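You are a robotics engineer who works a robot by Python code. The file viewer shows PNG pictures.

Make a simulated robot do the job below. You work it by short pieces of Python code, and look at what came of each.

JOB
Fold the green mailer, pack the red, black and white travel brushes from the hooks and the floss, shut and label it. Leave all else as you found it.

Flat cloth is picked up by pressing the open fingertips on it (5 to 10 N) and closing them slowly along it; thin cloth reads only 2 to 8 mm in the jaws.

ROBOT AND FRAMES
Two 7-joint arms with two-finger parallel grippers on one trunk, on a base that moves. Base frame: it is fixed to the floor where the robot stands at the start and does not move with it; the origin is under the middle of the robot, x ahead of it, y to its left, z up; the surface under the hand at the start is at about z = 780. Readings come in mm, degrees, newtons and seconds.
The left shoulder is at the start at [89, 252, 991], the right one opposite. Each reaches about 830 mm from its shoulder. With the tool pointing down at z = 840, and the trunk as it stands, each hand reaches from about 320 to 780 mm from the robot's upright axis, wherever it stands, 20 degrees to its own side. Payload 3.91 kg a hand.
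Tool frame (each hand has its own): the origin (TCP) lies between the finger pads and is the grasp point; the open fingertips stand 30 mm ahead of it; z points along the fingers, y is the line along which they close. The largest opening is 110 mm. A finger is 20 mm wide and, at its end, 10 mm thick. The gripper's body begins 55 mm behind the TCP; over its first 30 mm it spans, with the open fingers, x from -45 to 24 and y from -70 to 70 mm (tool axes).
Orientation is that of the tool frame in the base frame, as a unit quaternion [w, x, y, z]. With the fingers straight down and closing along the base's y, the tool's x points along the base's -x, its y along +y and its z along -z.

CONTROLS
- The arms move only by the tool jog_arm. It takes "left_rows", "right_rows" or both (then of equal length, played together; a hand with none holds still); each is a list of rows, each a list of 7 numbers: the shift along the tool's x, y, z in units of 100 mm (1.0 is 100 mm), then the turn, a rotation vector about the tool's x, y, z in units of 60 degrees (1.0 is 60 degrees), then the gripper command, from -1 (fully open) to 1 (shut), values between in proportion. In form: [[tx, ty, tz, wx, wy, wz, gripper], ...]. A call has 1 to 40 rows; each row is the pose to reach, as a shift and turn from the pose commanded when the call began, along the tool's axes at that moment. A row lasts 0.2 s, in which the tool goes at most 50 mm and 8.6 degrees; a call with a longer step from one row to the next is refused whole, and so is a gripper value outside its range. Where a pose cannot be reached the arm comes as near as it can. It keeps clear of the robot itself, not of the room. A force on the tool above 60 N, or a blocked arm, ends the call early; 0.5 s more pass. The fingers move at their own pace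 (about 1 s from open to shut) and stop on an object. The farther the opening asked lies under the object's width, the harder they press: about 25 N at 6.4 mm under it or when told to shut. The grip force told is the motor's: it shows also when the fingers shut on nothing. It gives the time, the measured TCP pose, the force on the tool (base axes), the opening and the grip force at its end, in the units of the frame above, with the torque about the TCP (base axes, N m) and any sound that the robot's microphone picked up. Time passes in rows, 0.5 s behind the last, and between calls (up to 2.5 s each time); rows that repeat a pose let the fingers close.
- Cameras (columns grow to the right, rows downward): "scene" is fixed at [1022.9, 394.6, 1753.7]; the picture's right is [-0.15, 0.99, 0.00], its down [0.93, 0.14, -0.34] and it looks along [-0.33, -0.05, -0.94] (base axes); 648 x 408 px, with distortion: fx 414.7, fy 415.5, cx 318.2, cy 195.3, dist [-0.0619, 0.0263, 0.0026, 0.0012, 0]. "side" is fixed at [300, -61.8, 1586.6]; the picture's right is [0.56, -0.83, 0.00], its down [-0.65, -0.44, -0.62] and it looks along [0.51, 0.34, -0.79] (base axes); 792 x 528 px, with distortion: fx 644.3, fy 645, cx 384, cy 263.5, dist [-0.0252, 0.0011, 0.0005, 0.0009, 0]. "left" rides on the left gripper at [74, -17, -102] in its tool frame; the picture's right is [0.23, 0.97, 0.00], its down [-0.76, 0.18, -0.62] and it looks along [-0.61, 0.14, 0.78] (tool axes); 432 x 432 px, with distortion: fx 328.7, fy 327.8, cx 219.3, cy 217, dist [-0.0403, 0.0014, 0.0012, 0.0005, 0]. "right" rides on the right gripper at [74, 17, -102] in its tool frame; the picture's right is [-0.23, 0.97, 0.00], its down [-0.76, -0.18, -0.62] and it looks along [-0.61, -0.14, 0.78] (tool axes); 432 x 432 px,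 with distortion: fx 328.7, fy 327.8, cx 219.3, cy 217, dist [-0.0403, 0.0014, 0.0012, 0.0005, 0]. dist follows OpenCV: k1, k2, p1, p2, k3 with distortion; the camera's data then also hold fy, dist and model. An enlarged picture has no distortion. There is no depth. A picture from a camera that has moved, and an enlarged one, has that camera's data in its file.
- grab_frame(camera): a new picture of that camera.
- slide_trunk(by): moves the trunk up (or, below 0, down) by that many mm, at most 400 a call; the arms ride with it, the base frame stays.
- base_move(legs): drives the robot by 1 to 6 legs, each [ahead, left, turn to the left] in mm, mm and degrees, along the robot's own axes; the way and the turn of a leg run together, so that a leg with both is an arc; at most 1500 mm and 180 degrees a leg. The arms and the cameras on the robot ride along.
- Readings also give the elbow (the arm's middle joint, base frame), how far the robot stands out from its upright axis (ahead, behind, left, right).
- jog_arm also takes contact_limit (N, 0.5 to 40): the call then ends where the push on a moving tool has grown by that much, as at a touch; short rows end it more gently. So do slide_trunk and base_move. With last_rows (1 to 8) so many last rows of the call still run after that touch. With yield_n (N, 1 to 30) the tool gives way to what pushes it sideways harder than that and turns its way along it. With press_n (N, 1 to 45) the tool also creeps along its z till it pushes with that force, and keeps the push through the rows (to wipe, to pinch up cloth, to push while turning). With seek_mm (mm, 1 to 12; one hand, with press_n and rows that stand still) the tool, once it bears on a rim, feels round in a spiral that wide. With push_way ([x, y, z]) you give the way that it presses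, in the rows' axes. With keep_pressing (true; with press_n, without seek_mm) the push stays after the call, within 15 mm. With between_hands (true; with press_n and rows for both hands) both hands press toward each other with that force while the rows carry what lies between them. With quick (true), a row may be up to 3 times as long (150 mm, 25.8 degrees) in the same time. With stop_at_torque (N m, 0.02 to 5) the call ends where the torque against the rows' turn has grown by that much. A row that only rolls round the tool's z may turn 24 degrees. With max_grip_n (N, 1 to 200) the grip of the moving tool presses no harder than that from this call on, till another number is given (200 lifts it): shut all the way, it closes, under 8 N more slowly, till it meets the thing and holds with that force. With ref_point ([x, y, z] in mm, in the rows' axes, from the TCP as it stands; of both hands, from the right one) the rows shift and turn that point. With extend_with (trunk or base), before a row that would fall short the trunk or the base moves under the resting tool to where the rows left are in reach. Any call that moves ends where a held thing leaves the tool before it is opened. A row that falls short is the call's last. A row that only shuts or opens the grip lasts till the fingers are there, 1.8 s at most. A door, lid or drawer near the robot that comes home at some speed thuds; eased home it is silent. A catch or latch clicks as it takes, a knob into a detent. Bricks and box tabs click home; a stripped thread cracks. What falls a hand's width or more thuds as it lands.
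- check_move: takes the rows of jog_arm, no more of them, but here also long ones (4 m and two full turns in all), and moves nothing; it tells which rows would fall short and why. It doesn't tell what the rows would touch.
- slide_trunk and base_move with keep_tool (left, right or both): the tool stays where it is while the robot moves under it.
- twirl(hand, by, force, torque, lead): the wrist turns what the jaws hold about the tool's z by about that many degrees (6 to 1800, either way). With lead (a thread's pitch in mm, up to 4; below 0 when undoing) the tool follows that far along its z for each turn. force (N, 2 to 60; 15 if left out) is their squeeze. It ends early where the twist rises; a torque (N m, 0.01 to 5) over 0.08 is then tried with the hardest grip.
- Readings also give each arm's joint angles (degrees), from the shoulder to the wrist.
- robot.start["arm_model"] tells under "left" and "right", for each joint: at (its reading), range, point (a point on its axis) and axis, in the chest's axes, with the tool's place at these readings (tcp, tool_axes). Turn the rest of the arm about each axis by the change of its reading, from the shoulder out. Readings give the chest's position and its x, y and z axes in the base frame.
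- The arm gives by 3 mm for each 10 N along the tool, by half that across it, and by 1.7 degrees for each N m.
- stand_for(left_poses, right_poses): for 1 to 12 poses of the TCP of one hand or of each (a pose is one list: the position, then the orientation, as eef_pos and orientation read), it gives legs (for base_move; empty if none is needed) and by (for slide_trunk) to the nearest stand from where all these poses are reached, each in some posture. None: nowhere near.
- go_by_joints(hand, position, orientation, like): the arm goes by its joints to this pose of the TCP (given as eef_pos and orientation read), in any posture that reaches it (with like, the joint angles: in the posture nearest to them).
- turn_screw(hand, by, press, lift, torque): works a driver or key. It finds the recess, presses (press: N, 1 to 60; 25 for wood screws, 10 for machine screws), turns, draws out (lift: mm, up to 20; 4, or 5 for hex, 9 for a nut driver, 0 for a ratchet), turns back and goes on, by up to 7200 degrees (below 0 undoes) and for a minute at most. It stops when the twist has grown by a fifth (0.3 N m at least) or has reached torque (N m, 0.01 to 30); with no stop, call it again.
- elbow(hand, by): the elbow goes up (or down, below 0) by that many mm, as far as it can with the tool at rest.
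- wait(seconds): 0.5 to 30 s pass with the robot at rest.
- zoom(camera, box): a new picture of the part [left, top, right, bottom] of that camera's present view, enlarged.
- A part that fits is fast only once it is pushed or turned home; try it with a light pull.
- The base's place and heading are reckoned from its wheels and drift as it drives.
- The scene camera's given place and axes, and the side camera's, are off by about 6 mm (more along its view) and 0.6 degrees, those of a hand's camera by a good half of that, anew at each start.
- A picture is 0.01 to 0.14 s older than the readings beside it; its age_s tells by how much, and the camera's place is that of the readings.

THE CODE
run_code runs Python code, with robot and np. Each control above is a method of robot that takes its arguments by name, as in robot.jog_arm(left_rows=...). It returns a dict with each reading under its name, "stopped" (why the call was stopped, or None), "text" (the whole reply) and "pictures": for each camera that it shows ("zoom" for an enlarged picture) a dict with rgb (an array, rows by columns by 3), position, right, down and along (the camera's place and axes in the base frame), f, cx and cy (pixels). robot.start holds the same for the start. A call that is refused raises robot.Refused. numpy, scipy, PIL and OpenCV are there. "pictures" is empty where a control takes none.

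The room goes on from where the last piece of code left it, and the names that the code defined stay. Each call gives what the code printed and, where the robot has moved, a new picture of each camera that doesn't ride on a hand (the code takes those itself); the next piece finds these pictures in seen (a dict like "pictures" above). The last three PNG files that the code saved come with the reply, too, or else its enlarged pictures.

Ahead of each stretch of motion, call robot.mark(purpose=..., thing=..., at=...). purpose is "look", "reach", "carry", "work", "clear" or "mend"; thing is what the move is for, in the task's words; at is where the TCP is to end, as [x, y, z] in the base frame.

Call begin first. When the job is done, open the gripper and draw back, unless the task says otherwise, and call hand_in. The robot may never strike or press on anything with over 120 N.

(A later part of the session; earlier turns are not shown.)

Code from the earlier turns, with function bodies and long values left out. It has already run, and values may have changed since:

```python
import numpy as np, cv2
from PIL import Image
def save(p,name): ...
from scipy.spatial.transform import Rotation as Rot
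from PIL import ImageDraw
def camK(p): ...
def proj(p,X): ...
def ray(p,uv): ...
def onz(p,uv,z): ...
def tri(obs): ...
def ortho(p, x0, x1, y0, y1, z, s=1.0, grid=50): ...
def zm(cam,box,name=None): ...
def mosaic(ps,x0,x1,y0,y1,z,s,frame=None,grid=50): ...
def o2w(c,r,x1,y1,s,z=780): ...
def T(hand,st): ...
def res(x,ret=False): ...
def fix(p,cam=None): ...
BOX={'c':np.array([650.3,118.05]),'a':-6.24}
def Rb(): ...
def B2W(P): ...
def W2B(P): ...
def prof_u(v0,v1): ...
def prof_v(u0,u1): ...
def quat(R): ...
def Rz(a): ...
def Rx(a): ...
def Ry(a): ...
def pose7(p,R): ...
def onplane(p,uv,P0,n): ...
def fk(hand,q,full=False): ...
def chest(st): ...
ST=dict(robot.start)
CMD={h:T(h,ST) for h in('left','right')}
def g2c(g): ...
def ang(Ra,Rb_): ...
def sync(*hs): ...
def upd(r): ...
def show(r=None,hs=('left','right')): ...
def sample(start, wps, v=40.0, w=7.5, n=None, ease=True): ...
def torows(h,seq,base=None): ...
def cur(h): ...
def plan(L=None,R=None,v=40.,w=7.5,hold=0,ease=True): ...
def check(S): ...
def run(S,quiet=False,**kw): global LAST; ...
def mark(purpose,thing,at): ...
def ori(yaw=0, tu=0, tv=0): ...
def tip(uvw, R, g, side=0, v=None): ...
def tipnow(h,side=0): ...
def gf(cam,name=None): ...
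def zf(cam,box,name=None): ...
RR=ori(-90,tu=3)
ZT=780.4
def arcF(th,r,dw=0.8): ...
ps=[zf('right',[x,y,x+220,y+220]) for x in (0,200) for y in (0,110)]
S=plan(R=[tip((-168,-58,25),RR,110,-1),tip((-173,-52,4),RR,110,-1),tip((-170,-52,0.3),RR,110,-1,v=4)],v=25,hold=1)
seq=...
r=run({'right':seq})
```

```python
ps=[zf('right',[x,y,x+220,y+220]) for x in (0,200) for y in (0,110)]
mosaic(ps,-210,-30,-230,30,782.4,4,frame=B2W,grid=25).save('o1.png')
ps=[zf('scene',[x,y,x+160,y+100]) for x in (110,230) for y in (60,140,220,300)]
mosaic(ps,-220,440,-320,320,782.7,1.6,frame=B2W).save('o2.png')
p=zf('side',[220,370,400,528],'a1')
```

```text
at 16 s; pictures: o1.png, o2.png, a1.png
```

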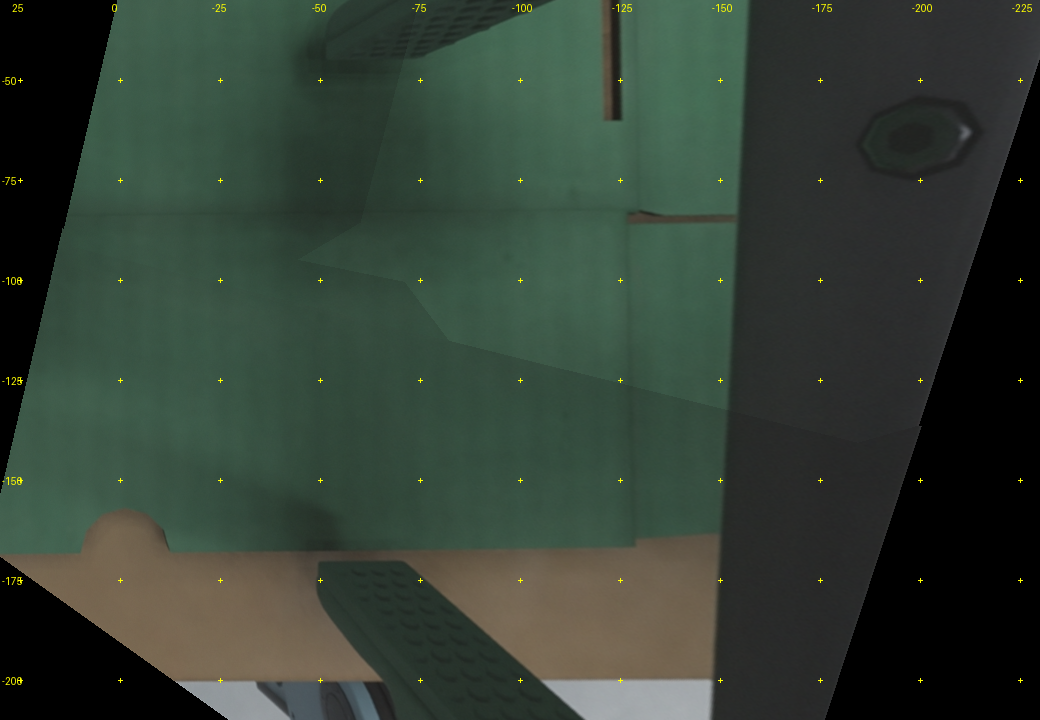

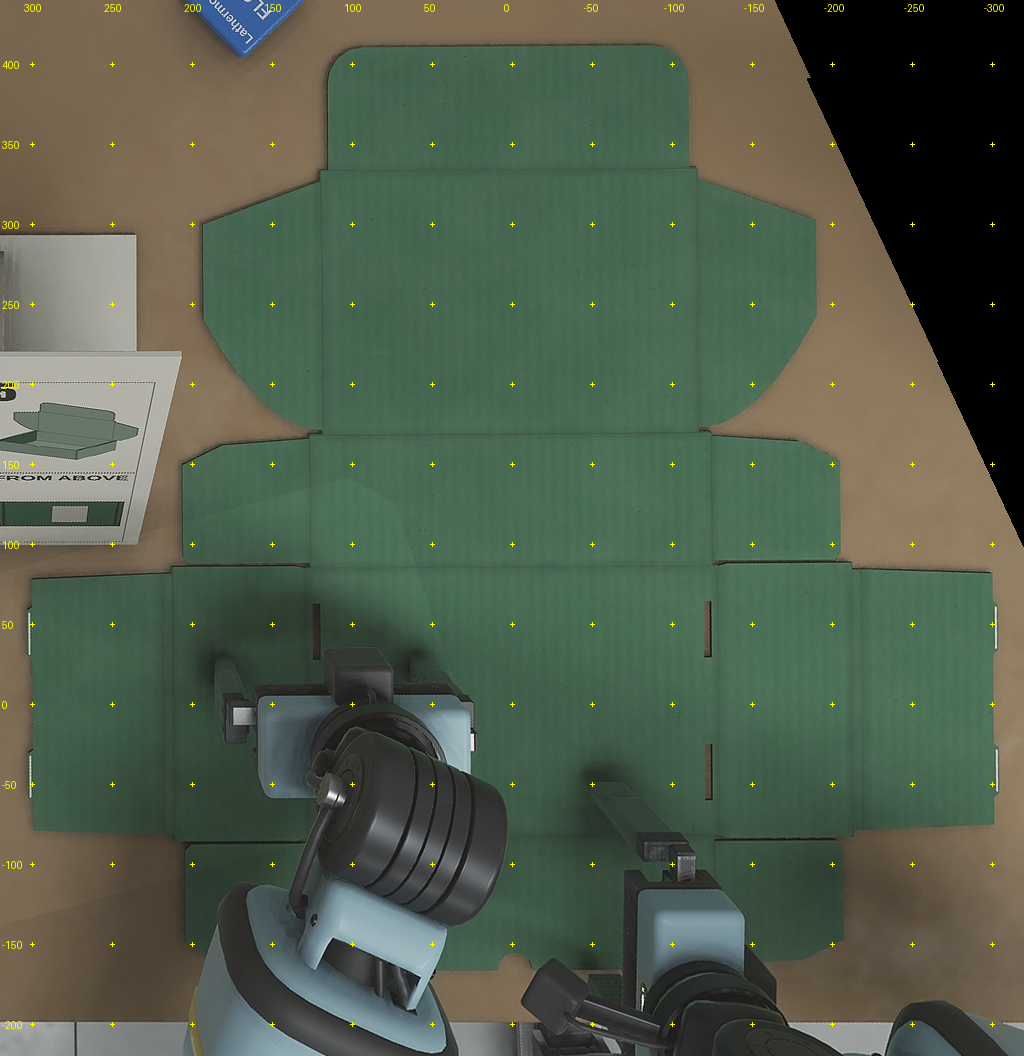

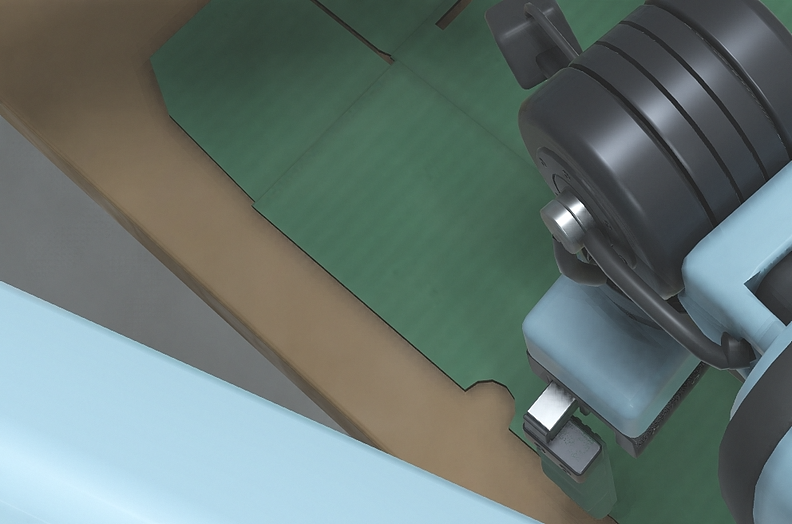

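```python
TAB={'c':BOX['c'].copy(),'a':BOX['a']}
p0,R0=CMD['left']
d=Rb()@np.array([-68.,0,0])
seq=[(p0+d*s,R0,110) for s in (0,0.03,0.12,0.27,0.45,0.63,0.8,0.92,0.98,1,1)]
mark('work','green mailer',T('left',ST)[0]+d)
r=run({'left':seq},press_n=12,keep_pressing=True); print(tipnow('left'),r.get('left_mean force'))
# model of the blank: panels in flat coordinates, each with parent and hinge
def mirror(P): return [(u,-v) for u,v in P]
PAN={'base':dict(poly=[(-84.2,-128.5),(84.2,-128.5),(84.2,128.5),(-84.2,128.5)],par=None)}
PAN['F']=dict(poly=[(-84.2,-125.5),(-84.2,125.5),(-167.2,125.5),(-167.2,10),(-157,0),(-167.2,-10),(-167.2,-125.5)],par='base',pt=(-84.2,0),ax=(0,1))
PAN['B']=dict(poly=[(84.2,-125.5),(84.2,125.5),(167.2,125.5),(167.2,-125.5)],par='base',pt=(84.2,0),ax=(0,-1))
PAN['lid']=dict(poly=[(167.2,-117.5),(167.2,117.5),(333,117.5),(333,-117.5)],par='B',pt=(167.2,0),ax=(0,-1))
PAN['tuck']=dict(poly=[(333,-113),(333,113),(390,113),(404,107),(410,93),(410,-93),(404,-107),(390,-113)],par='lid',pt=(333,0),ax=(0,-1))
for sd_,sg in(('L',1),('R',-1)):
    f=(lambda P:P) if sg>0 else mirror
    PAN['eF'+sd_]=dict(poly=f([(-87,125.5),(-87,201),(-91,205.5),(-150,205.5),(-161.5,181),(-165,125.5)]),par='F',pt=(0,sg*125.5),ax=(sg,0))
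    PAN['eB'+sd_]=dict(poly=f([(87,125.5),(87,201),(91,205.5),(150,205.5),(161.5,181),(165,125.5)]),par='B',pt=(0,sg*125.5),ax=(sg,0))
    PAN['d'+sd_]=dict(poly=f([(170.5,117.5),(172,127),(178,139),(191,155),(216,175),(241,191.5),(300,191.5),(326,117.5)]),par='lid',pt=(0,sg*117.5),ax=(sg,0))
    PAN['o'+sd_]=dict(poly=f([(-85.5,128.5),(85.5,128.5),(85.5,212),(-85.5,212)]),par='base',pt=(0,sg*128.5),ax=(sg,0))
    PAN['s'+sd_]=dict(poly=f([(-82,212),(82,212),(82,218.5),(-82,218.5)]),par='o'+sd_,pt=(0,sg*212),ax=(sg,0))
    PAN['i'+sd_]=dict(poly=f([(-82,218.5),(82,218.5),(78.5,300),(60,300),(58,303),(31,303),(29,300),(-29,300),(-31,303),(-58,303),(-60,300),(-78.5,300)]),par='s'+sd_,pt=(0,sg*218.5),ax=(sg,0))
ANG={k:0. for k in PAN}
def pT(k,A):
    p=PAN[k]
    if p['par'] is None:
        a=A.get('base',0.); R=Ry(a); c=np.array([84.2,0,0]); return R,c-R@c+np.array([0,0,1.])
    R,t=pT(p['par'],A); Ri=Rot.from_rotvec(np.r_[p['ax'],0]*np.radians(A[k])).as_matrix(); c=np.r_[p['pt'],0]
    return R@Ri,t+R@(c-Ri@c)
def pP(k,pts,A=None,h=0.):
    R,t=pT(k,A or ANG); P=np.c_[np.array(pts,float).reshape(-1,2),np.full(len(np.array(pts).reshape(-1,2)),h)]
    return P@R.T+t
def toW(P): return B2W(np.asarray(P)+[0,0,ZT])
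SLOTS=[[(su*27.4,sv*120),(su*62,sv*120),(su*62,sv*124.4),(su*27.4,sv*124.4)] for su in(1,-1) for sv in(1,-1)]
def overlay(p,name,A=None,keys=None,scale=1):
    im=Image.fromarray(p['rgb']); im=im.resize((im.width*scale,im.height*scale),Image.BICUBIC); d=ImageDraw.Draw(im)
    for k,poly in [(k,PAN[k]['poly']) for k in (keys or PAN)]+[('base',s) for s in SLOTS]:
        P=toW(pP(k,poly,A,1.)); P=np.r_[P,P[:1]]
        for a,b in zip(P,P[1:]):
            uv=(proj(p,np.linspace(a,b,8))+0.5)*scale-0.5
            for x,y in zip(uv,uv[1:]):
                if x[0]>-5e3 and y[0]>-5e3: d.line([tuple(x),tuple(y)],fill=(255,255,0))
    im.save(name+'.png')
ps=[zf('scene',[x,y,x+160,y+100]) for x in (110,230) for y in (40,120,200,280)]
mosaic(ps,-260,400,-320,320,782.7,1.6,frame=B2W).save('o2.png')
```

```text
t 18.6 stopped: None {"left joints allow a turn about the tool's z of": [200.0, -130.0]}
  left box [-45.9 118.1 813.2] err [ 2.4 -1.7 -3.9] 0.9 F [ 3.5  0.8 10.4] gap 110.2 0.1 q [122  37 -82  81  86 -95  37]
[-45.5 118.    2.8] None
at 19 s; pictures: scene, side, o2.png
```

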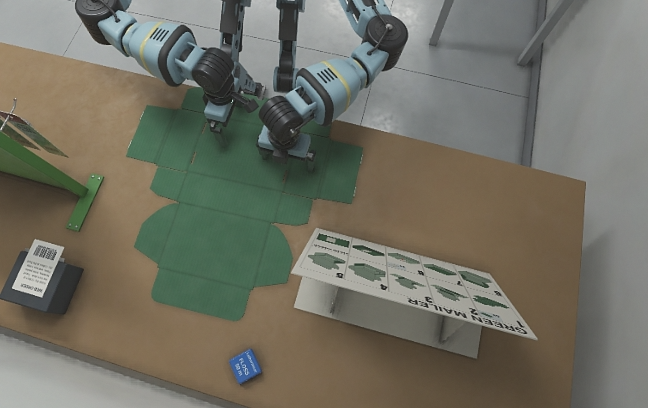

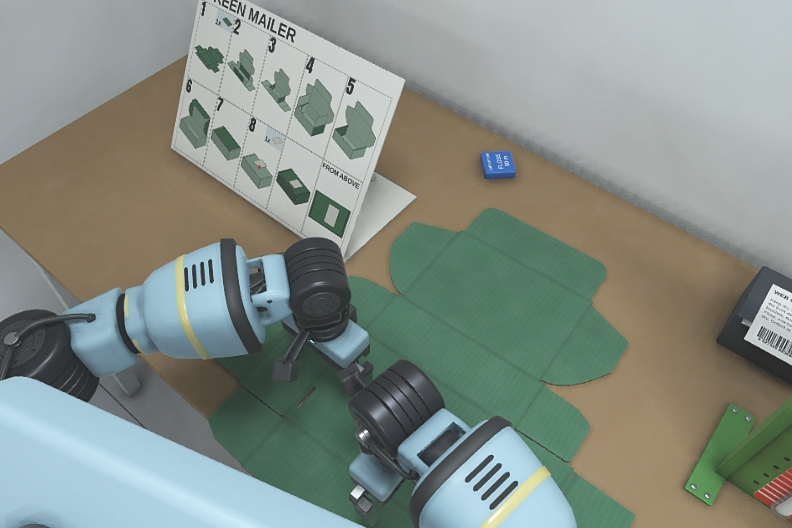

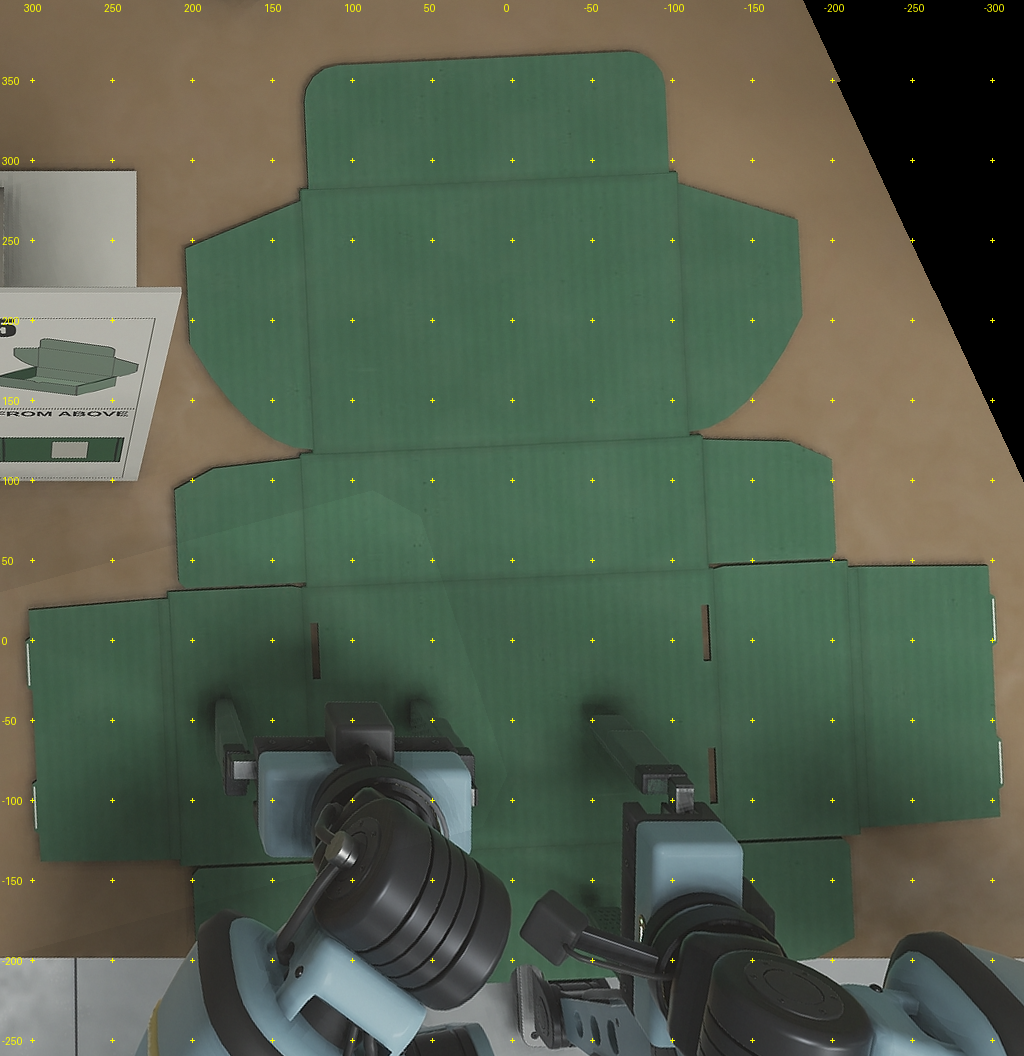

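```python
def fitpose(pairs):
    # pairs: (model uv, world xy)
    A=np.array([a for a,b in pairs],float); Bw=np.array([b[:2] for a,b in pairs],float)
    a0,b0=A.mean(0),Bw.mean(0); H=(A-a0).T@(Bw-b0); th=np.arctan2(H[0,1]-H[1,0],H[0,0]+H[1,1])
    R=np.array([[np.cos(th),-np.sin(th)],[np.sin(th),np.cos(th)]]); c=b0-R@a0
    print('fit',c,np.degrees(th),'res',np.linalg.norm(A@R.T+c-Bw,axis=1)); BOX['c']=c; BOX['a']=np.degrees(th)
def T2W(P): return np.asarray(P,float)@Rz(TAB['a']).T+np.r_[TAB['c'],0]
def W2T(P): return (np.asarray(P,float)-np.r_[TAB['c'],0])@Rz(TAB['a'])
mp=lambda c,r:B2W([400-r/1.6,320-c/1.6,0])
fitpose([((44.7,122.2),mp(315,651)),((44.7,-122.2),mp(707,632)),((-44.7,-122.2),mp(713,775)),((333.5,118),mp(300,189)),((333.5,-118),mp(677,171)),((78.7,300),mp(28,609)),((78.7,-300),mp(988,565))])
print('edge in table frame',W2T(B2W([-167,-95,0])))
sync('right')
RR=ori(-90,tu=40); V=-95
def fw(th,s=12,tu=40):
    th_=np.radians(th); t=np.radians(tu)
    if th<=90-tu: e=np.array([-84.2-83*np.cos(th_),83*np.sin(th_)]); q=e+s*np.array([np.sin(t),-np.cos(t)])
    else: r=83-s; q=np.array([-84.2-r*np.cos(th_)-1.0*np.sin(th_),r*np.sin(th_)])
    return (q[0],V,q[1])
Rw=[tip((-150,-75,28),ori(-90,tu=18),110,-1),tip((-176,-92,12),ori(-90,tu=36),110,-1),tip((-172,V,-6),RR,110,-1,v=12),tip((-165,V,-11),RR,110,-1,v=6)]
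S=plan(R=Rw,v=30); check(S)
S2={'right':[tip(fw(t),RR,110,-1) for t in (0,30,60,90,115)]}; check(S2)
print([np.round(fw(t),1) for t in (0,30,60,90,115)])
```

```text
fit [604.9 121.7] -3.5415239837069334 res [0.3 0.7 0.2 0.2 0.3 0.6 0.4]
edge in table frame [-207.9 -104.     0. ]
9 rows; check: every row is in reach
5 rows; check: every row is in reach
[array([-159.5,  -95. ,   -9.2]), array([-148.4,  -95. ,   32.3]), array([-120.6,  -95. ,   61.5]), array([-85.2, -95. ,  71. ]), array([-55.1, -95. ,  64.3])]
at 19 s; pictures: scene, side
```

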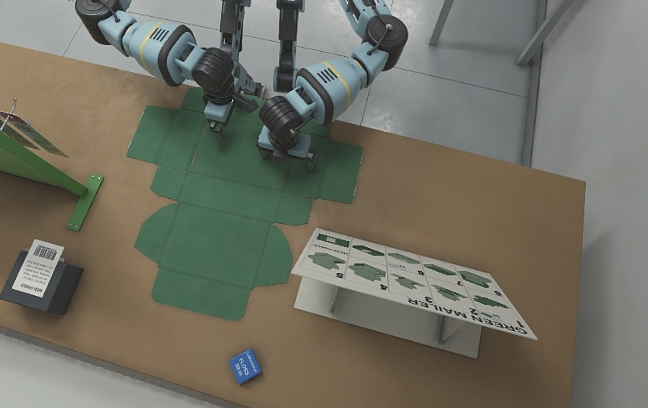

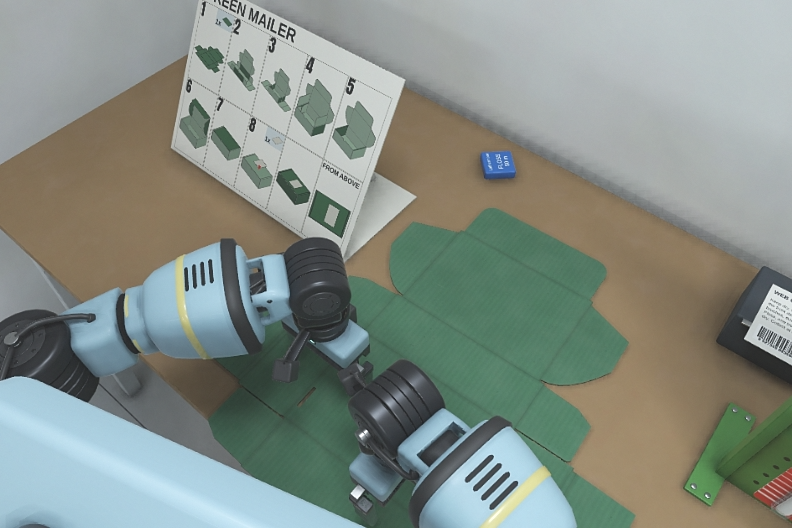

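```python
p0,R0=CMD['left']
d=Rz(TAB['a'])@np.array([-24.,0,0])
seq=[(p0+d*s,Rz(-2.7*s)@R0,110) for s in (0,0,0.1,0.35,0.65,0.9,1,1)]
mark('work','green mailer',T('left',ST)[0]+d)
r=run({'left':seq},press_n=16,keep_pressing=True); print(tipnow('left'),r.get('left_mean force'))
ps=[zf('scene',[x,y,x+160,y+100]) for x in (110,230) for y in (40,120,200,280)]
mosaic(ps,-260,400,-320,320,782.7,1.6,frame=B2W).save('o2.png')
```

```text
t 20.5 stopped: None {"left joints allow a turn about the tool's z of": [210.0, -130.0]}
  left box [-19.  122.3 813. ] err [ 2.1  0.1 -4.1] 1.1 F [ 6.2  0.3 15.4] gap 110.2 0.1 q [122  41 -81  88  86 -95  38]
[-18.5 122.3   2.6] None
at 21 s; pictures: scene, side, o2.png
```

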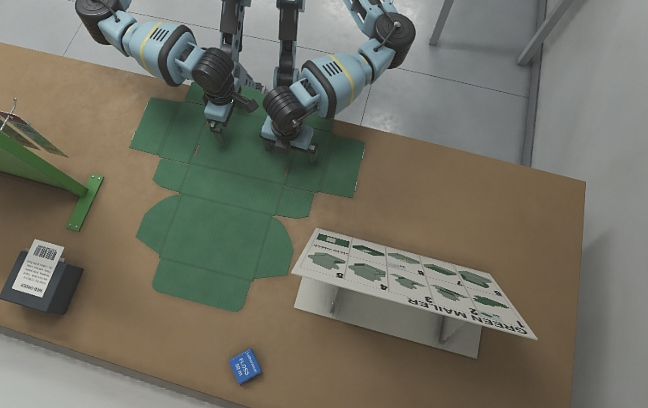

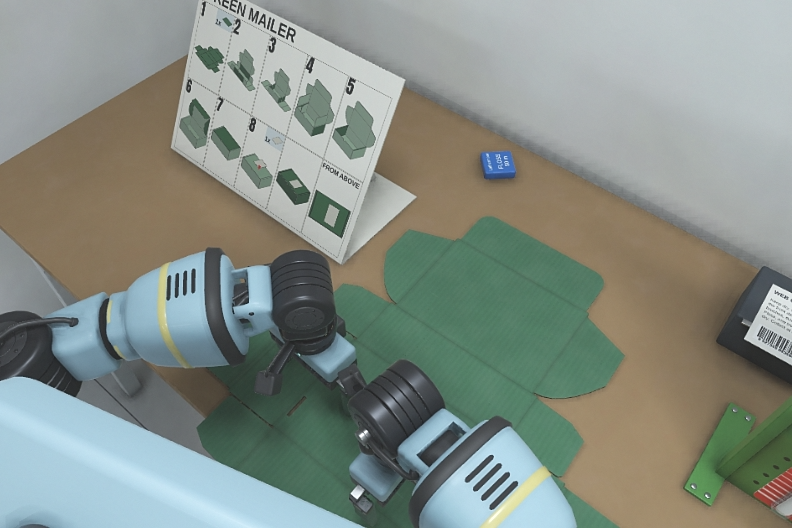

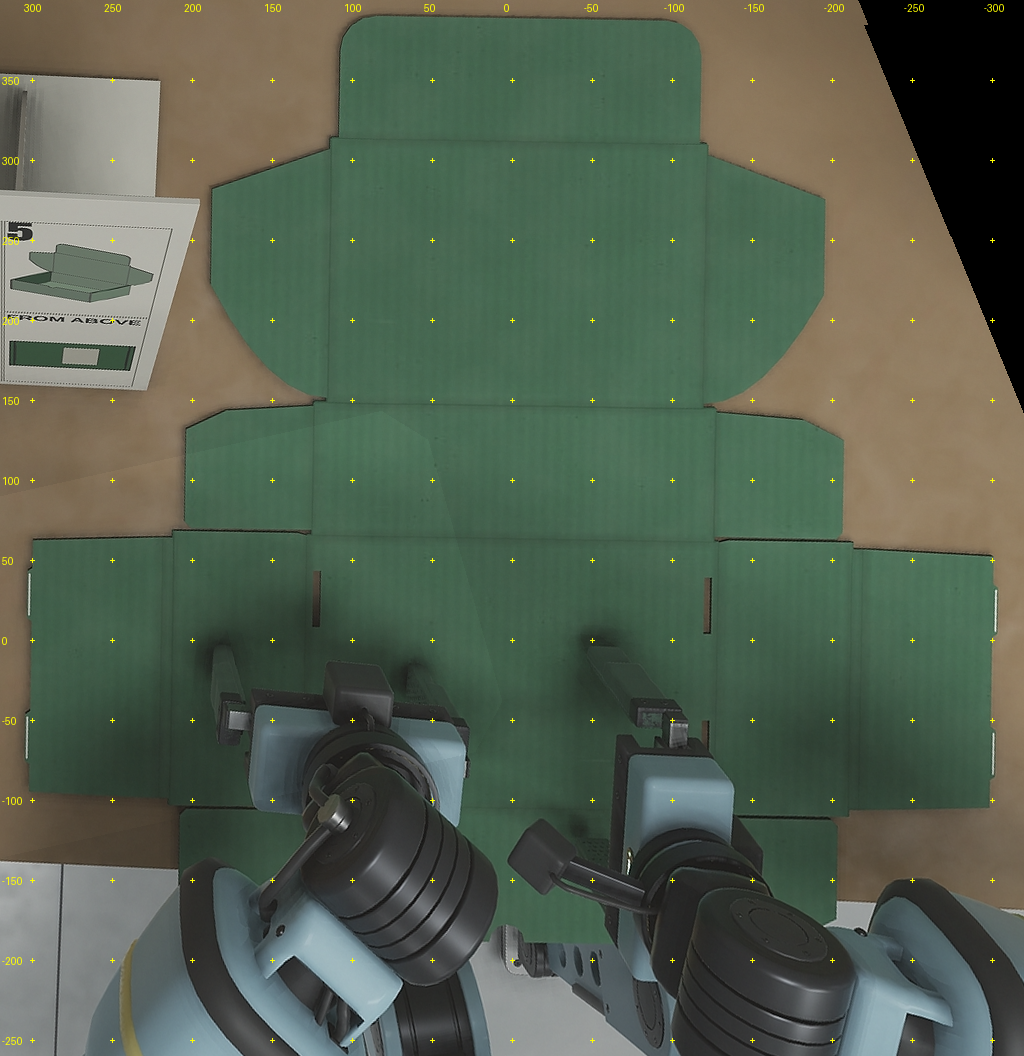

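```python
mp=lambda c,r:B2W([400-r/1.6,320-c/1.6,0])
fitpose([((44.7,122.2),mp(316.5,599)),((44.7,-122.2),mp(707.5,605.5)),((333.5,118),mp(330,137)),((333.5,-118),mp(708,143)),((78.7,300),mp(32,539)),((78.7,-300),mp(993,555))])
print('edge in table frame',W2T(B2W([-167,-95,0])))
sync('right'); RR=ori(-90,tu=40)
Rw=[tip((-150,-75,26),ori(-90,tu=20),110,-1),tip((-177,-92,8),ori(-90,tu=37),110,-1),tip((-172,V,-11),RR,110,-1,v=14),tip((-158,V,-15),RR,110,-1,v=10)]
S=plan(R=Rw,v=30); r=check(S)
if 'every row is in reach' in r['text']:
    mark('reach','front wall of the green mailer',Rw[-1][0]); run(S); print(tipnow('right',-1))
    Rw=[tip(fw(t,s=15),RR,110,-1) for t in (0,10,20,30,40,50,60,70,80,90)]
    mark('work','front wall of the green mailer',Rw[-1][0])
    r=run(plan(R=Rw,v=14,hold=4)); print(tipnow('right',-1),np.array(r.get('right_mean force'))@Rb(),r['right_torque'])
    p=gf('right','r')
```

```text
fit [584.1 123.9] -4.471368854335211 res [0.3 0.3 0.3 0.  0.6 0.3]
edge in table frame [-230.4 -101.4    0. ]
9 rows; check: every row is in reach
t 23.4 stopped: None {"right joints allow a turn about the tool's z of": [150.0, -210.0]}
  right box [-136.7  -93.7  823.1] err [-1.6  1.3 -0.6] 0.4 F [ 0.4  0.  -0.2] gap 110.0 0.0 q [ 140    0 -104  118 -118   93   34]
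[-159.7  -93.6  -15.6]
t 26.3 stopped: None {"right joints allow a turn about the tool's z of": [170.0, -190.0]}
  right box [-64.9 -95.3 908.6] err [-2.5 -0.3  1.9] 0.5 F [-4.2 -0.1  1.9] gap 110.0 0.0 q [ 146    6  -97  107 -110   90   16]
[-88.2 -95.3  70.1] [-3.6 -0.5  1.2] [-0.01, 0.27, 0.0]
at 26 s; pictures: scene, side, r.png
```

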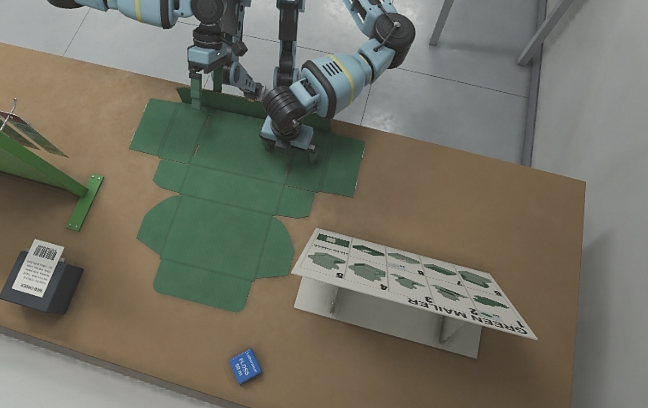

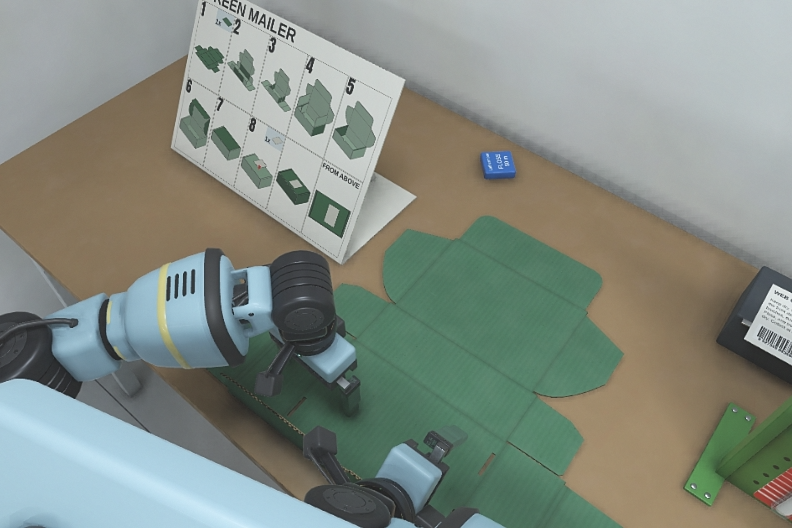

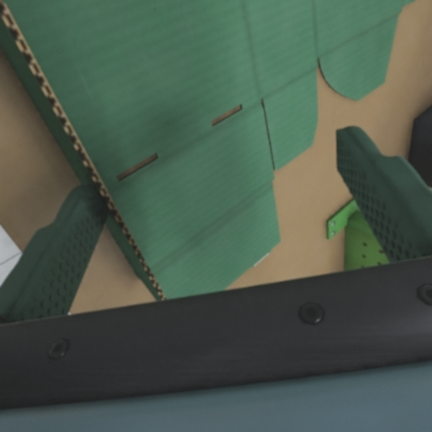

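```python
r=run({'left':[cur('left')]*2},press_n=28,keep_pressing=True,quiet=True)
def fw2(th,r=70): 
    t=np.radians(th); return (-84.2-r*np.cos(t)+1.0,V,r*np.sin(t))
Rw=[tip(fw2(t),RR,110,-1) for t in (100,111,122)]
mark('work','front wall of the green mailer',Rw[-1][0])
r=run(plan(R=Rw,v=12,hold=3)); print(tipnow('right',-1),np.array(r.get('right_mean force'))@Rb(),r['right_torque'])
pA=gf('right','r0'); sA=gf('scene')
Rw=[tip(fw2(t),RR,110,-1) for t in (105,88,74)]
r=run(plan(R=Rw,v=18,hold=2)); print(tipnow('right',-1),np.array(r.get('right_mean force'))@Rb(),r['right_torque'])
pB=gf('right','r'); 
p=zf('scene',[110,60,380,230],'a1')
```

```text
t 28.5 stopped: None {"right joints allow a turn about the tool's z of": [180.0, -190.0]}
  right box [-26.1 -94.5 902.1] err [-2.9  0.5  4. ] 0.4 F [-3.3  1.5  1.9] gap 110.0 0.1 q [ 144    7  -99  101 -113   86   10]
[-49.3 -94.3  63.5] [-2.6  1.3  1.9] [0.13, 0.2, -0.03]
t 30.8 stopped: None {"right joints allow a turn about the tool's z of": [160.0, -190.0]}
  right box [-79.9 -93.  906. ] err [-0.2  2.  -0. ] 0.4 F [-0.7  0.4 -0.9] gap 110.0 0.1 q [ 146    6  -97  109 -111   92   18]
[-103.   -93.1   67.4] [-0.8 -0.1 -0.3] [0.03, 0.07, -0.01]
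at 31 s; pictures: scene, side, r0.png, r.png, a1.png
```

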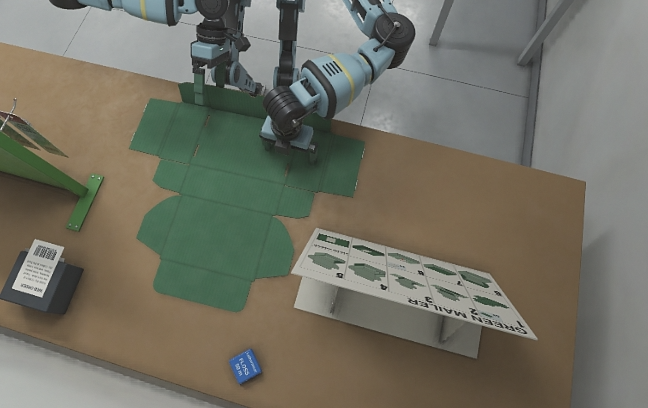

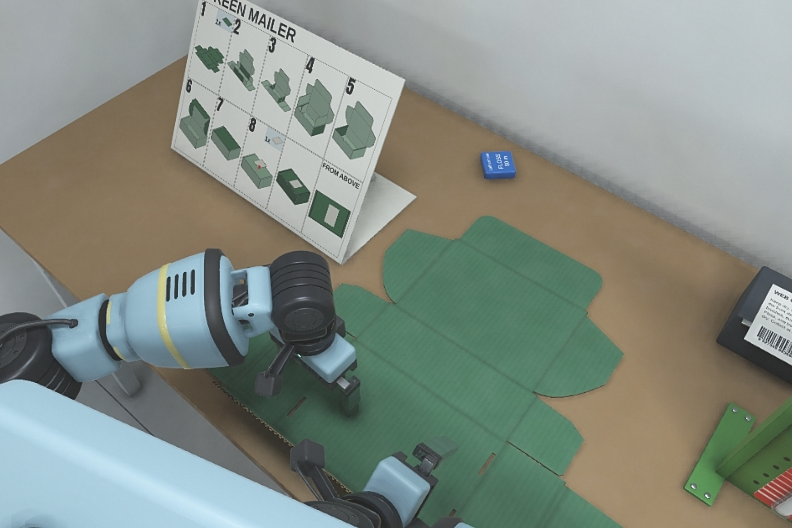

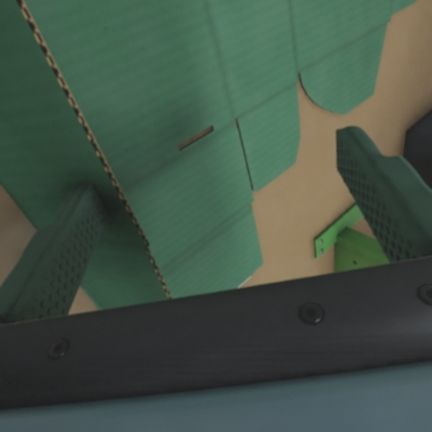

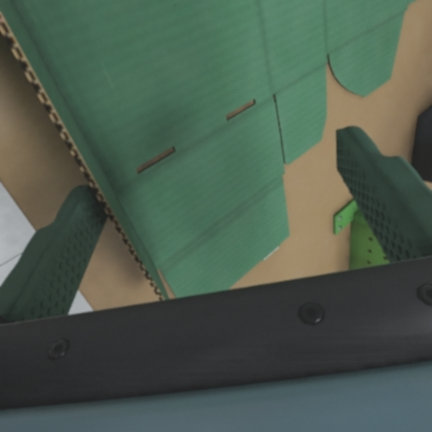

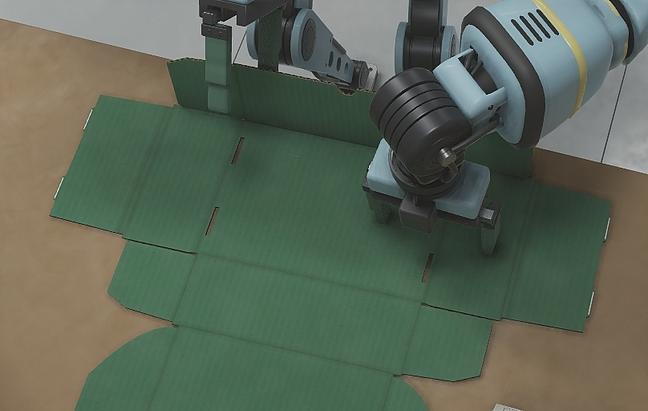

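```python
def fw2(th,r=70,off=1.0): 
    t=np.radians(th); return (-84.2-r*np.cos(t)-off*np.sin(t),V,1+r*np.sin(t)-off*np.cos(t))
Rw=[tip(fw2(t),RR,110,-1) for t in (90,105,120,135,145,152)]
mark('work','front wall of the green mailer',Rw[-1][0])
r=run(plan(R=Rw,v=18,hold=3)); t_=tipnow('right',-1); print(t_,np.degrees(np.arctan2(t_[2]-1,-(t_[0]+84.2))),np.array(r.get('right_mean force'))@Rb(),r['right_torque'])
pA=gf('right','r0'); sA=gf('scene')
Rw=[tip(fw2(t),RR,110,-1) for t in (130,110,92,76)]
r=run(plan(R=Rw,v=22,hold=1)); print(tipnow('right',-1),r['right_torque'])
pB=gf('right','r'); 
p=zf('scene',[110,60,380,230],'a1')
```

```text
t 32.7 stopped: None {"right joints allow a turn about the tool's z of": [200.0, -190.0]}
  right box [ -2.5 -92.5 881.4] err [-2.5  2.5  7.9] 1.1 F [-6.5 -0.4 14.2] gap 109.3 0.0 q [ 141    6 -101   96 -115   83    8]
[-26.1 -92.4  43.3] 143.91562668217142 [-7.4 -0.3 14.8] [0.07, 0.82, -0.01]
t 34.3 stopped: None {"right joints allow a turn about the tool's z of": [160.0, -190.0]}
  right box [-79.5 -93.3 909.8] err [-0.2  1.7  2.4] 0.2 F [-0.9  0.3 -0.3] gap 110.1 0.0 q [ 146    6  -97  109 -111   91   19]
[-102.2  -93.4   71. ] [0.03, 0.02, 0.0]
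at 34 s; pictures: scene, side, r0.png, r.png, a1.png
```

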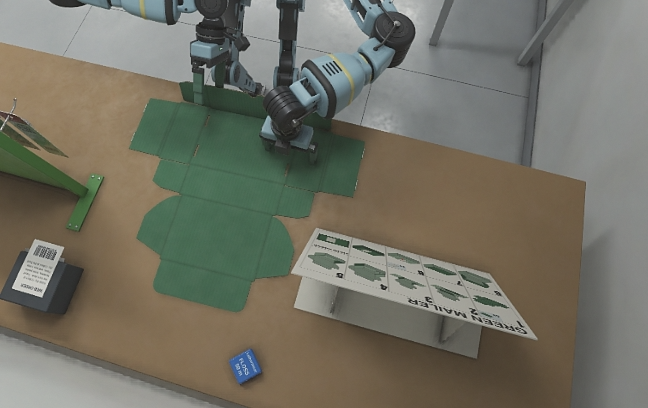

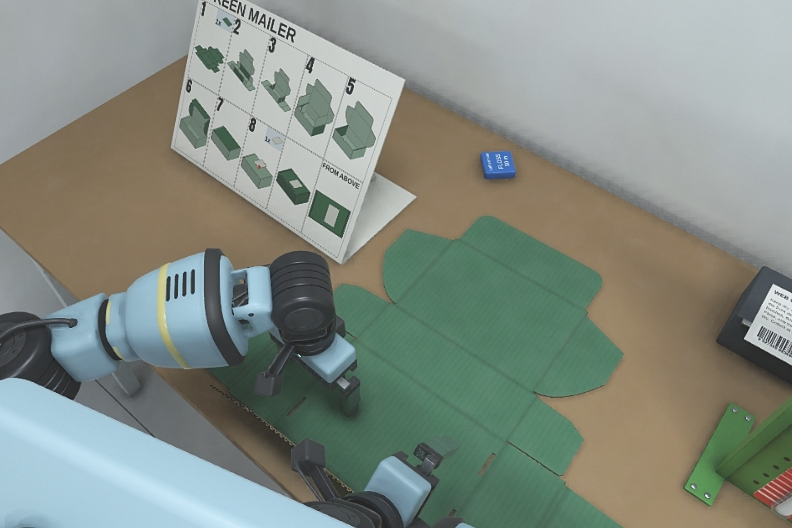

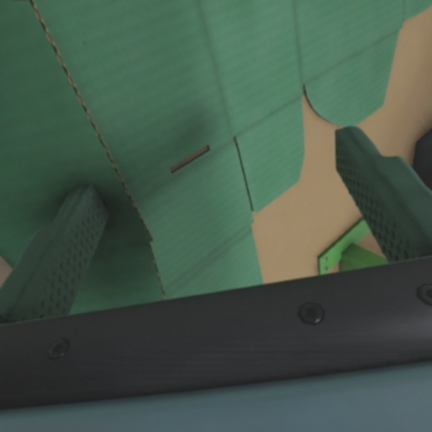

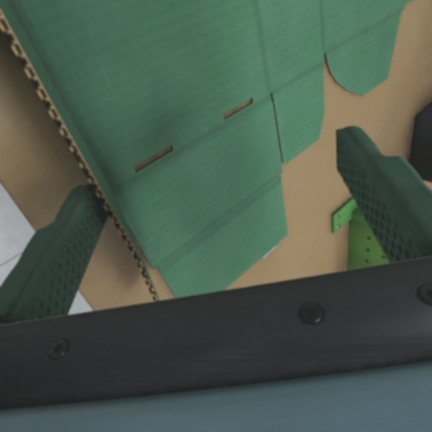

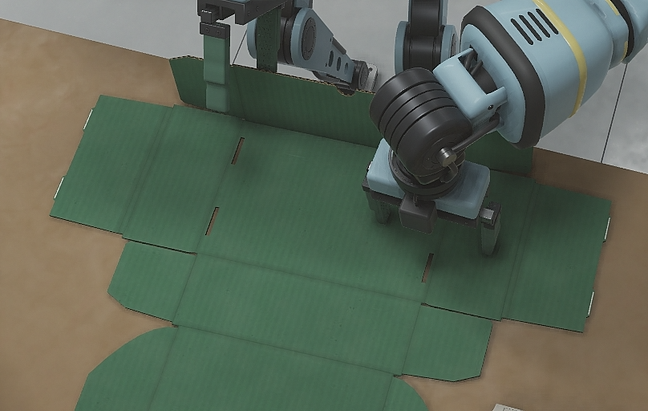

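```python
r=robot.wait(seconds=0.5) if False else None
p1=zf('scene',[165,70,245,120],'a1'); p2=zf('scene',[280,90,360,140],'a2'); p3=zf('right',[0,100,220,320],'a3')
ANG['F']=76
overlay(p1,'a1'); overlay(p2,'a2'); overlay(p3,'a3',scale=2)
print(LAST['text'])
```

```text
time: 34.3
left_eef_pos: [593.1, 244.9, 812.8]
left_orientation: [0.008, 0.075, 0.997, 0.0]
left_wrist_force: [2.3, 0.6, 29.3]
left_still pressing with: 28
left_torque: [0.05, 0.13, 0.25]
left_finger_gap: 110.2
left_finger_force: 0.0
left_joint angles: [121.0, 40.7, -81.0, 87.8, 85.5, -94.8, 38.1]
left_elbow: [361.4, 448.4, 975.1]
right_eef_pos: [497.6, 37.1, 909.8]
right_orientation: [0.253, 0.69, 0.637, 0.232]
right_wrist_force: [-0.9, 0.4, -0.3]
right_torque: [0.03, 0.02, 0.0]
right_finger_gap: 110.1
right_finger_force: 0.0
right_joint angles: [146.1, 5.8, -97.2, 109.3, -110.8, 91.2, 18.7]
right_elbow: [403.3, -258.4, 1103.2]
right joints allow a turn about the tool's z of: [160.0, -190.0]
trunk travel left (down, up): [-250.0, 264.0]
robot x, y, heading: [-1.4, 2.3, -0.0]
stands out: [644.0, 322.0, 519.0, 321.0]
chest position: [71.3, -0.5, 1005.7]
chest axes: [[0.8091, 0.0004, -0.5876], [0.0, 1.0, 0.0007], [0.5876, -0.0006, 0.8091]]
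at 34 s; pictures: a1.png, a2.png, a3.png
```

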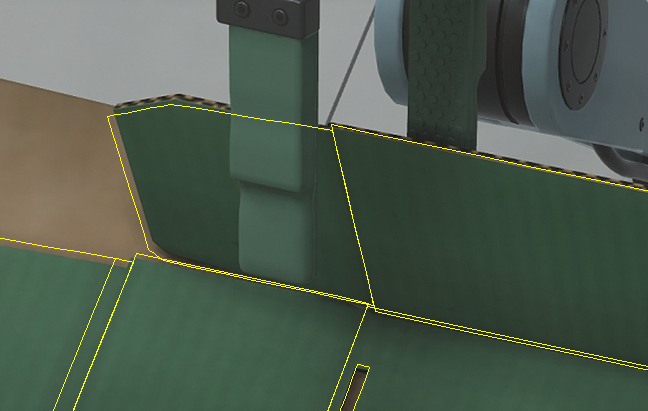

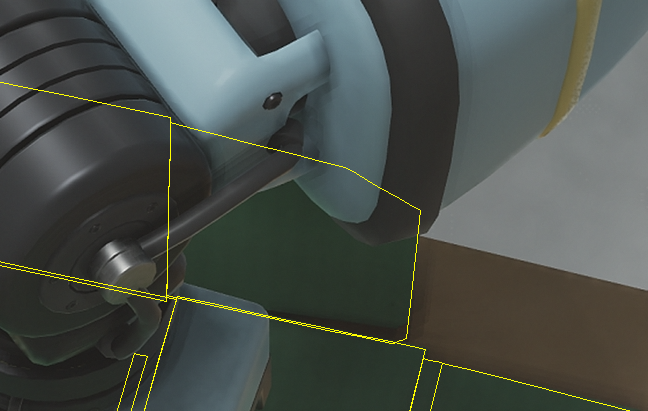

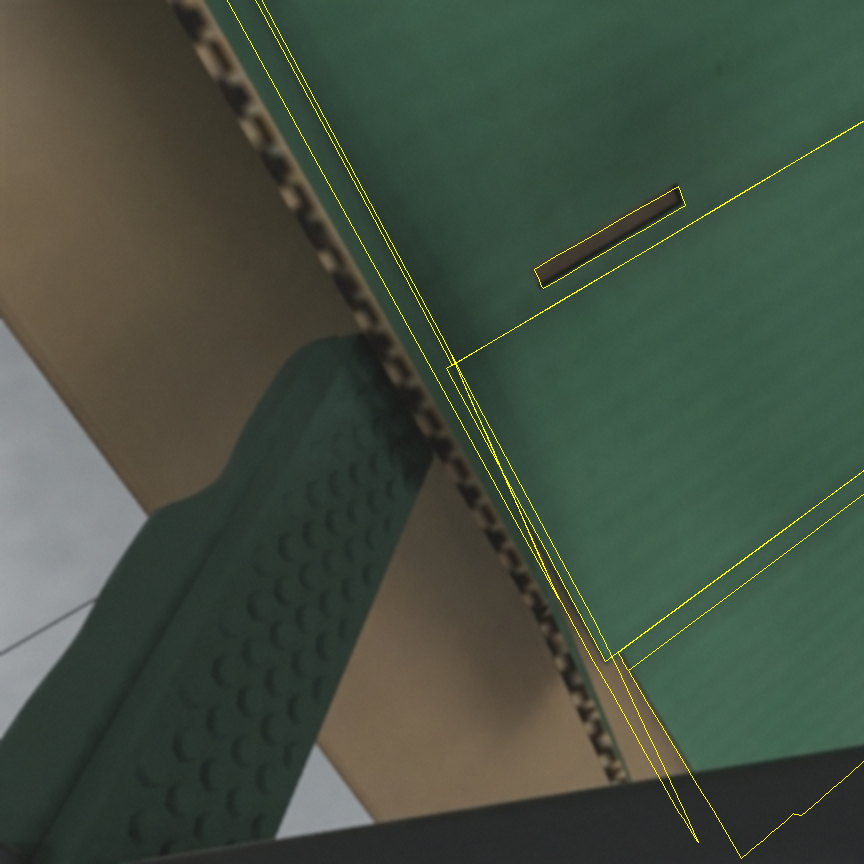

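```python
sync('right')
psi=17.; nv=np.array([np.cos(np.radians(psi)),0,np.sin(np.radians(psi))]); hv=np.array([-np.sin(np.radians(psi)),0,np.cos(np.radians(psi))])
def wf(n,v,h): return np.array([-84.2,v,1.])+n*nv+h*hv
RE=ori(-90,tu=psi)
Rw=[tip((-75,-135,128),ori(-90,tu=30),100,1),tip(wf(-28,-180,88),ori(-90,tu=20),85,1),tip(wf(-26,-185,30),RE,85,1)]
S=plan(R=Rw,v=35); r1=check(S)
Rw2=[tip(wf(n,v,30),RE,g,1) for n,v,g in [(5,-185,85),(34,-178,85),(52,-153,85),(52,-116,80),(36,-88,60),(20,-80,36),(7,-80,12)]]
S2={'right':Rw2}; r2=check(S2)
```

```text
7 rows; check: every row is in reach
7 rows; check: every row is in reach
at 34 s; pictures: scene, side
```

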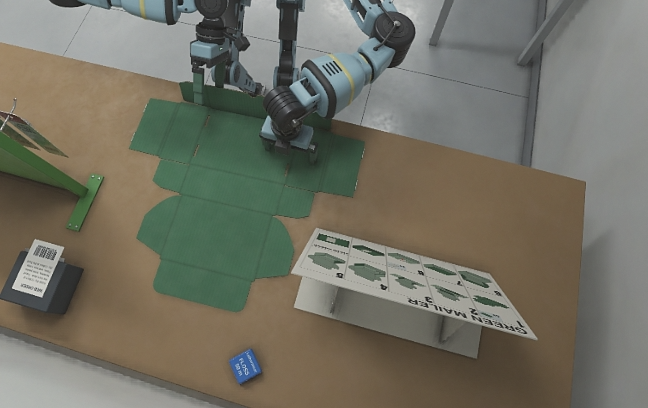

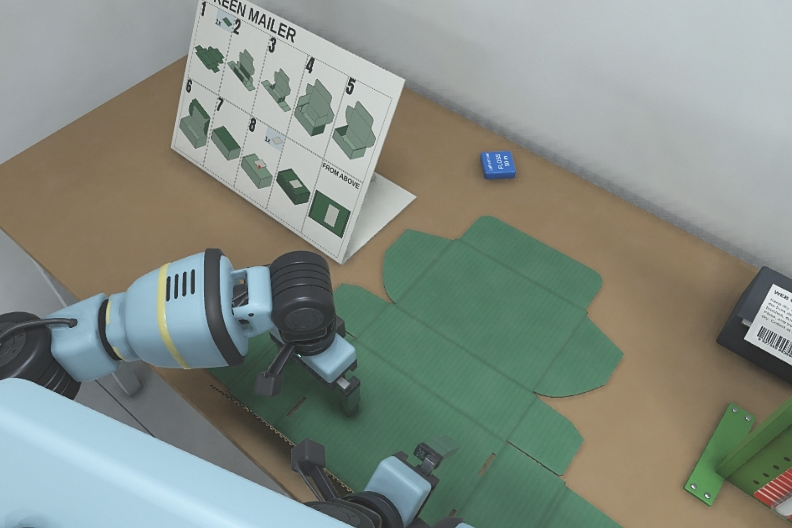

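```python
Rw=[tip((-75,-135,130),ori(-90,tu=30),100,1),tip(wf(-36,-180,90),ori(-90,tu=20),85,1),tip(wf(-30,-185,30),RE,85,1)]
mark('reach','right front ear of the green mailer',Rw[-1][0])
run(plan(R=Rw,v=35))
p1=zf('scene',[165,60,265,125],'a1'); p3=gf('right','a3')
ANG['F']=73
overlay(p1,'a1'); overlay(p3,'a3',scale=2)
```

```text
t 36.2 stopped: None {"right joints allow a turn about the tool's z of": [150.0, -190.0]}
  right box [-172.3 -186.2  817.2] err [-1.2 -1.2 -0.4] 0.3 F [-0.1 -0.5  0.2] gap 85.1 0.1 q [ 136   21  -98  129 -101   87   23]
at 36 s; pictures: scene, side, a1.png, a3.png
```

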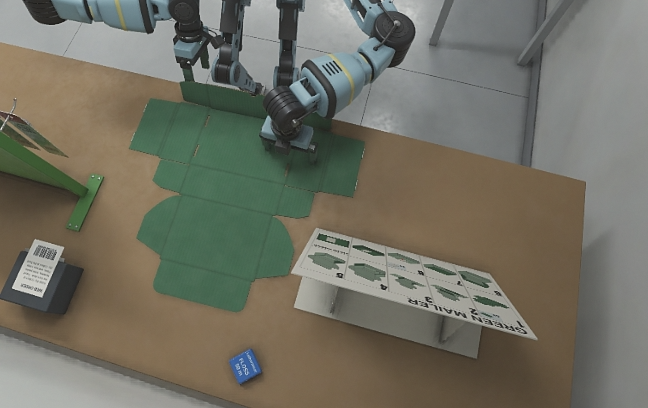

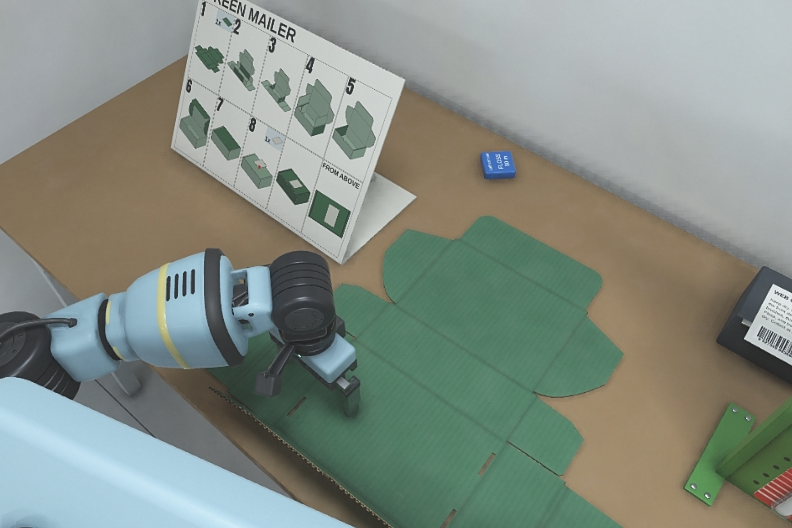

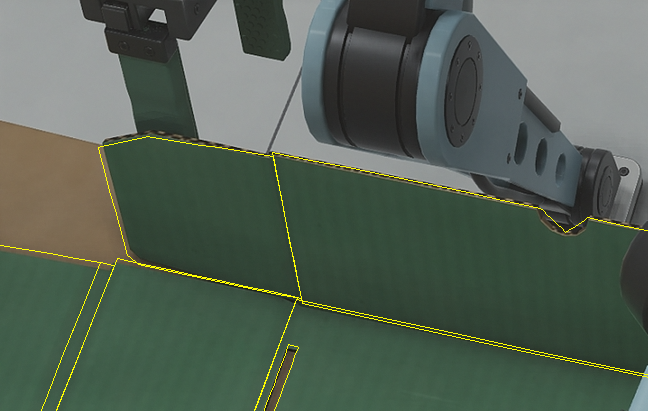

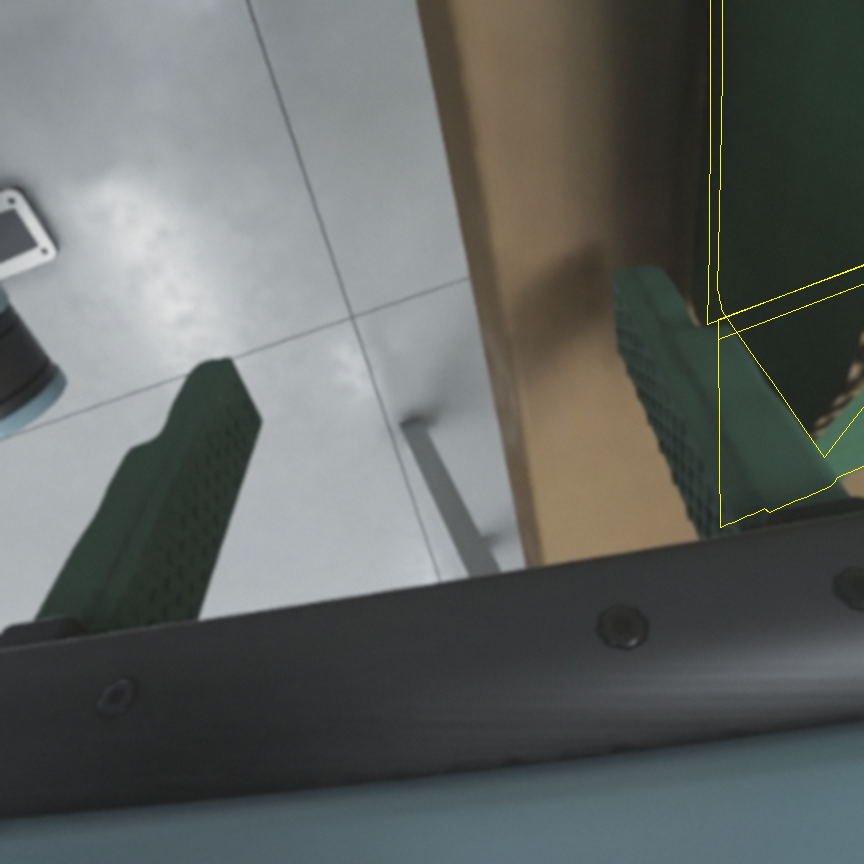

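```python
sync('right')
Rw2=[tip(wf(n,v,32),RE,g,1) for n,v,g in [(5,-185,85),(34,-178,85),(54,-153,85),(54,-116,82),(38,-88,64),(22,-80,40),(8,-80,14)]]
mark('work','right front ear of the green mailer',Rw2[-1][0])
r=run(plan(R=Rw2,v=20,hold=3),max_grip_n=8); print(r.get('right_mean force'),r['right_torque'])
p1=zf('scene',[165,60,265,125],'a1'); p3=gf('right','a3')
```

```text
t 43.9 stopped: None {"right joints allow a turn about the tool's z of": [170.0, -180.0]}
  right box [-99.5 -80.4 841.3] err [ 1.8 -0.4  0.3] 0.4 F [-0.5  0.2  0.1] gap 14.2 1.2 q [137   5 -95 100 -97  87  11]
[0.99, 0.77, 0.11] [-0.03, -0.05, -0.01]
at 44 s; pictures: scene, side, a1.png, a3.png
```

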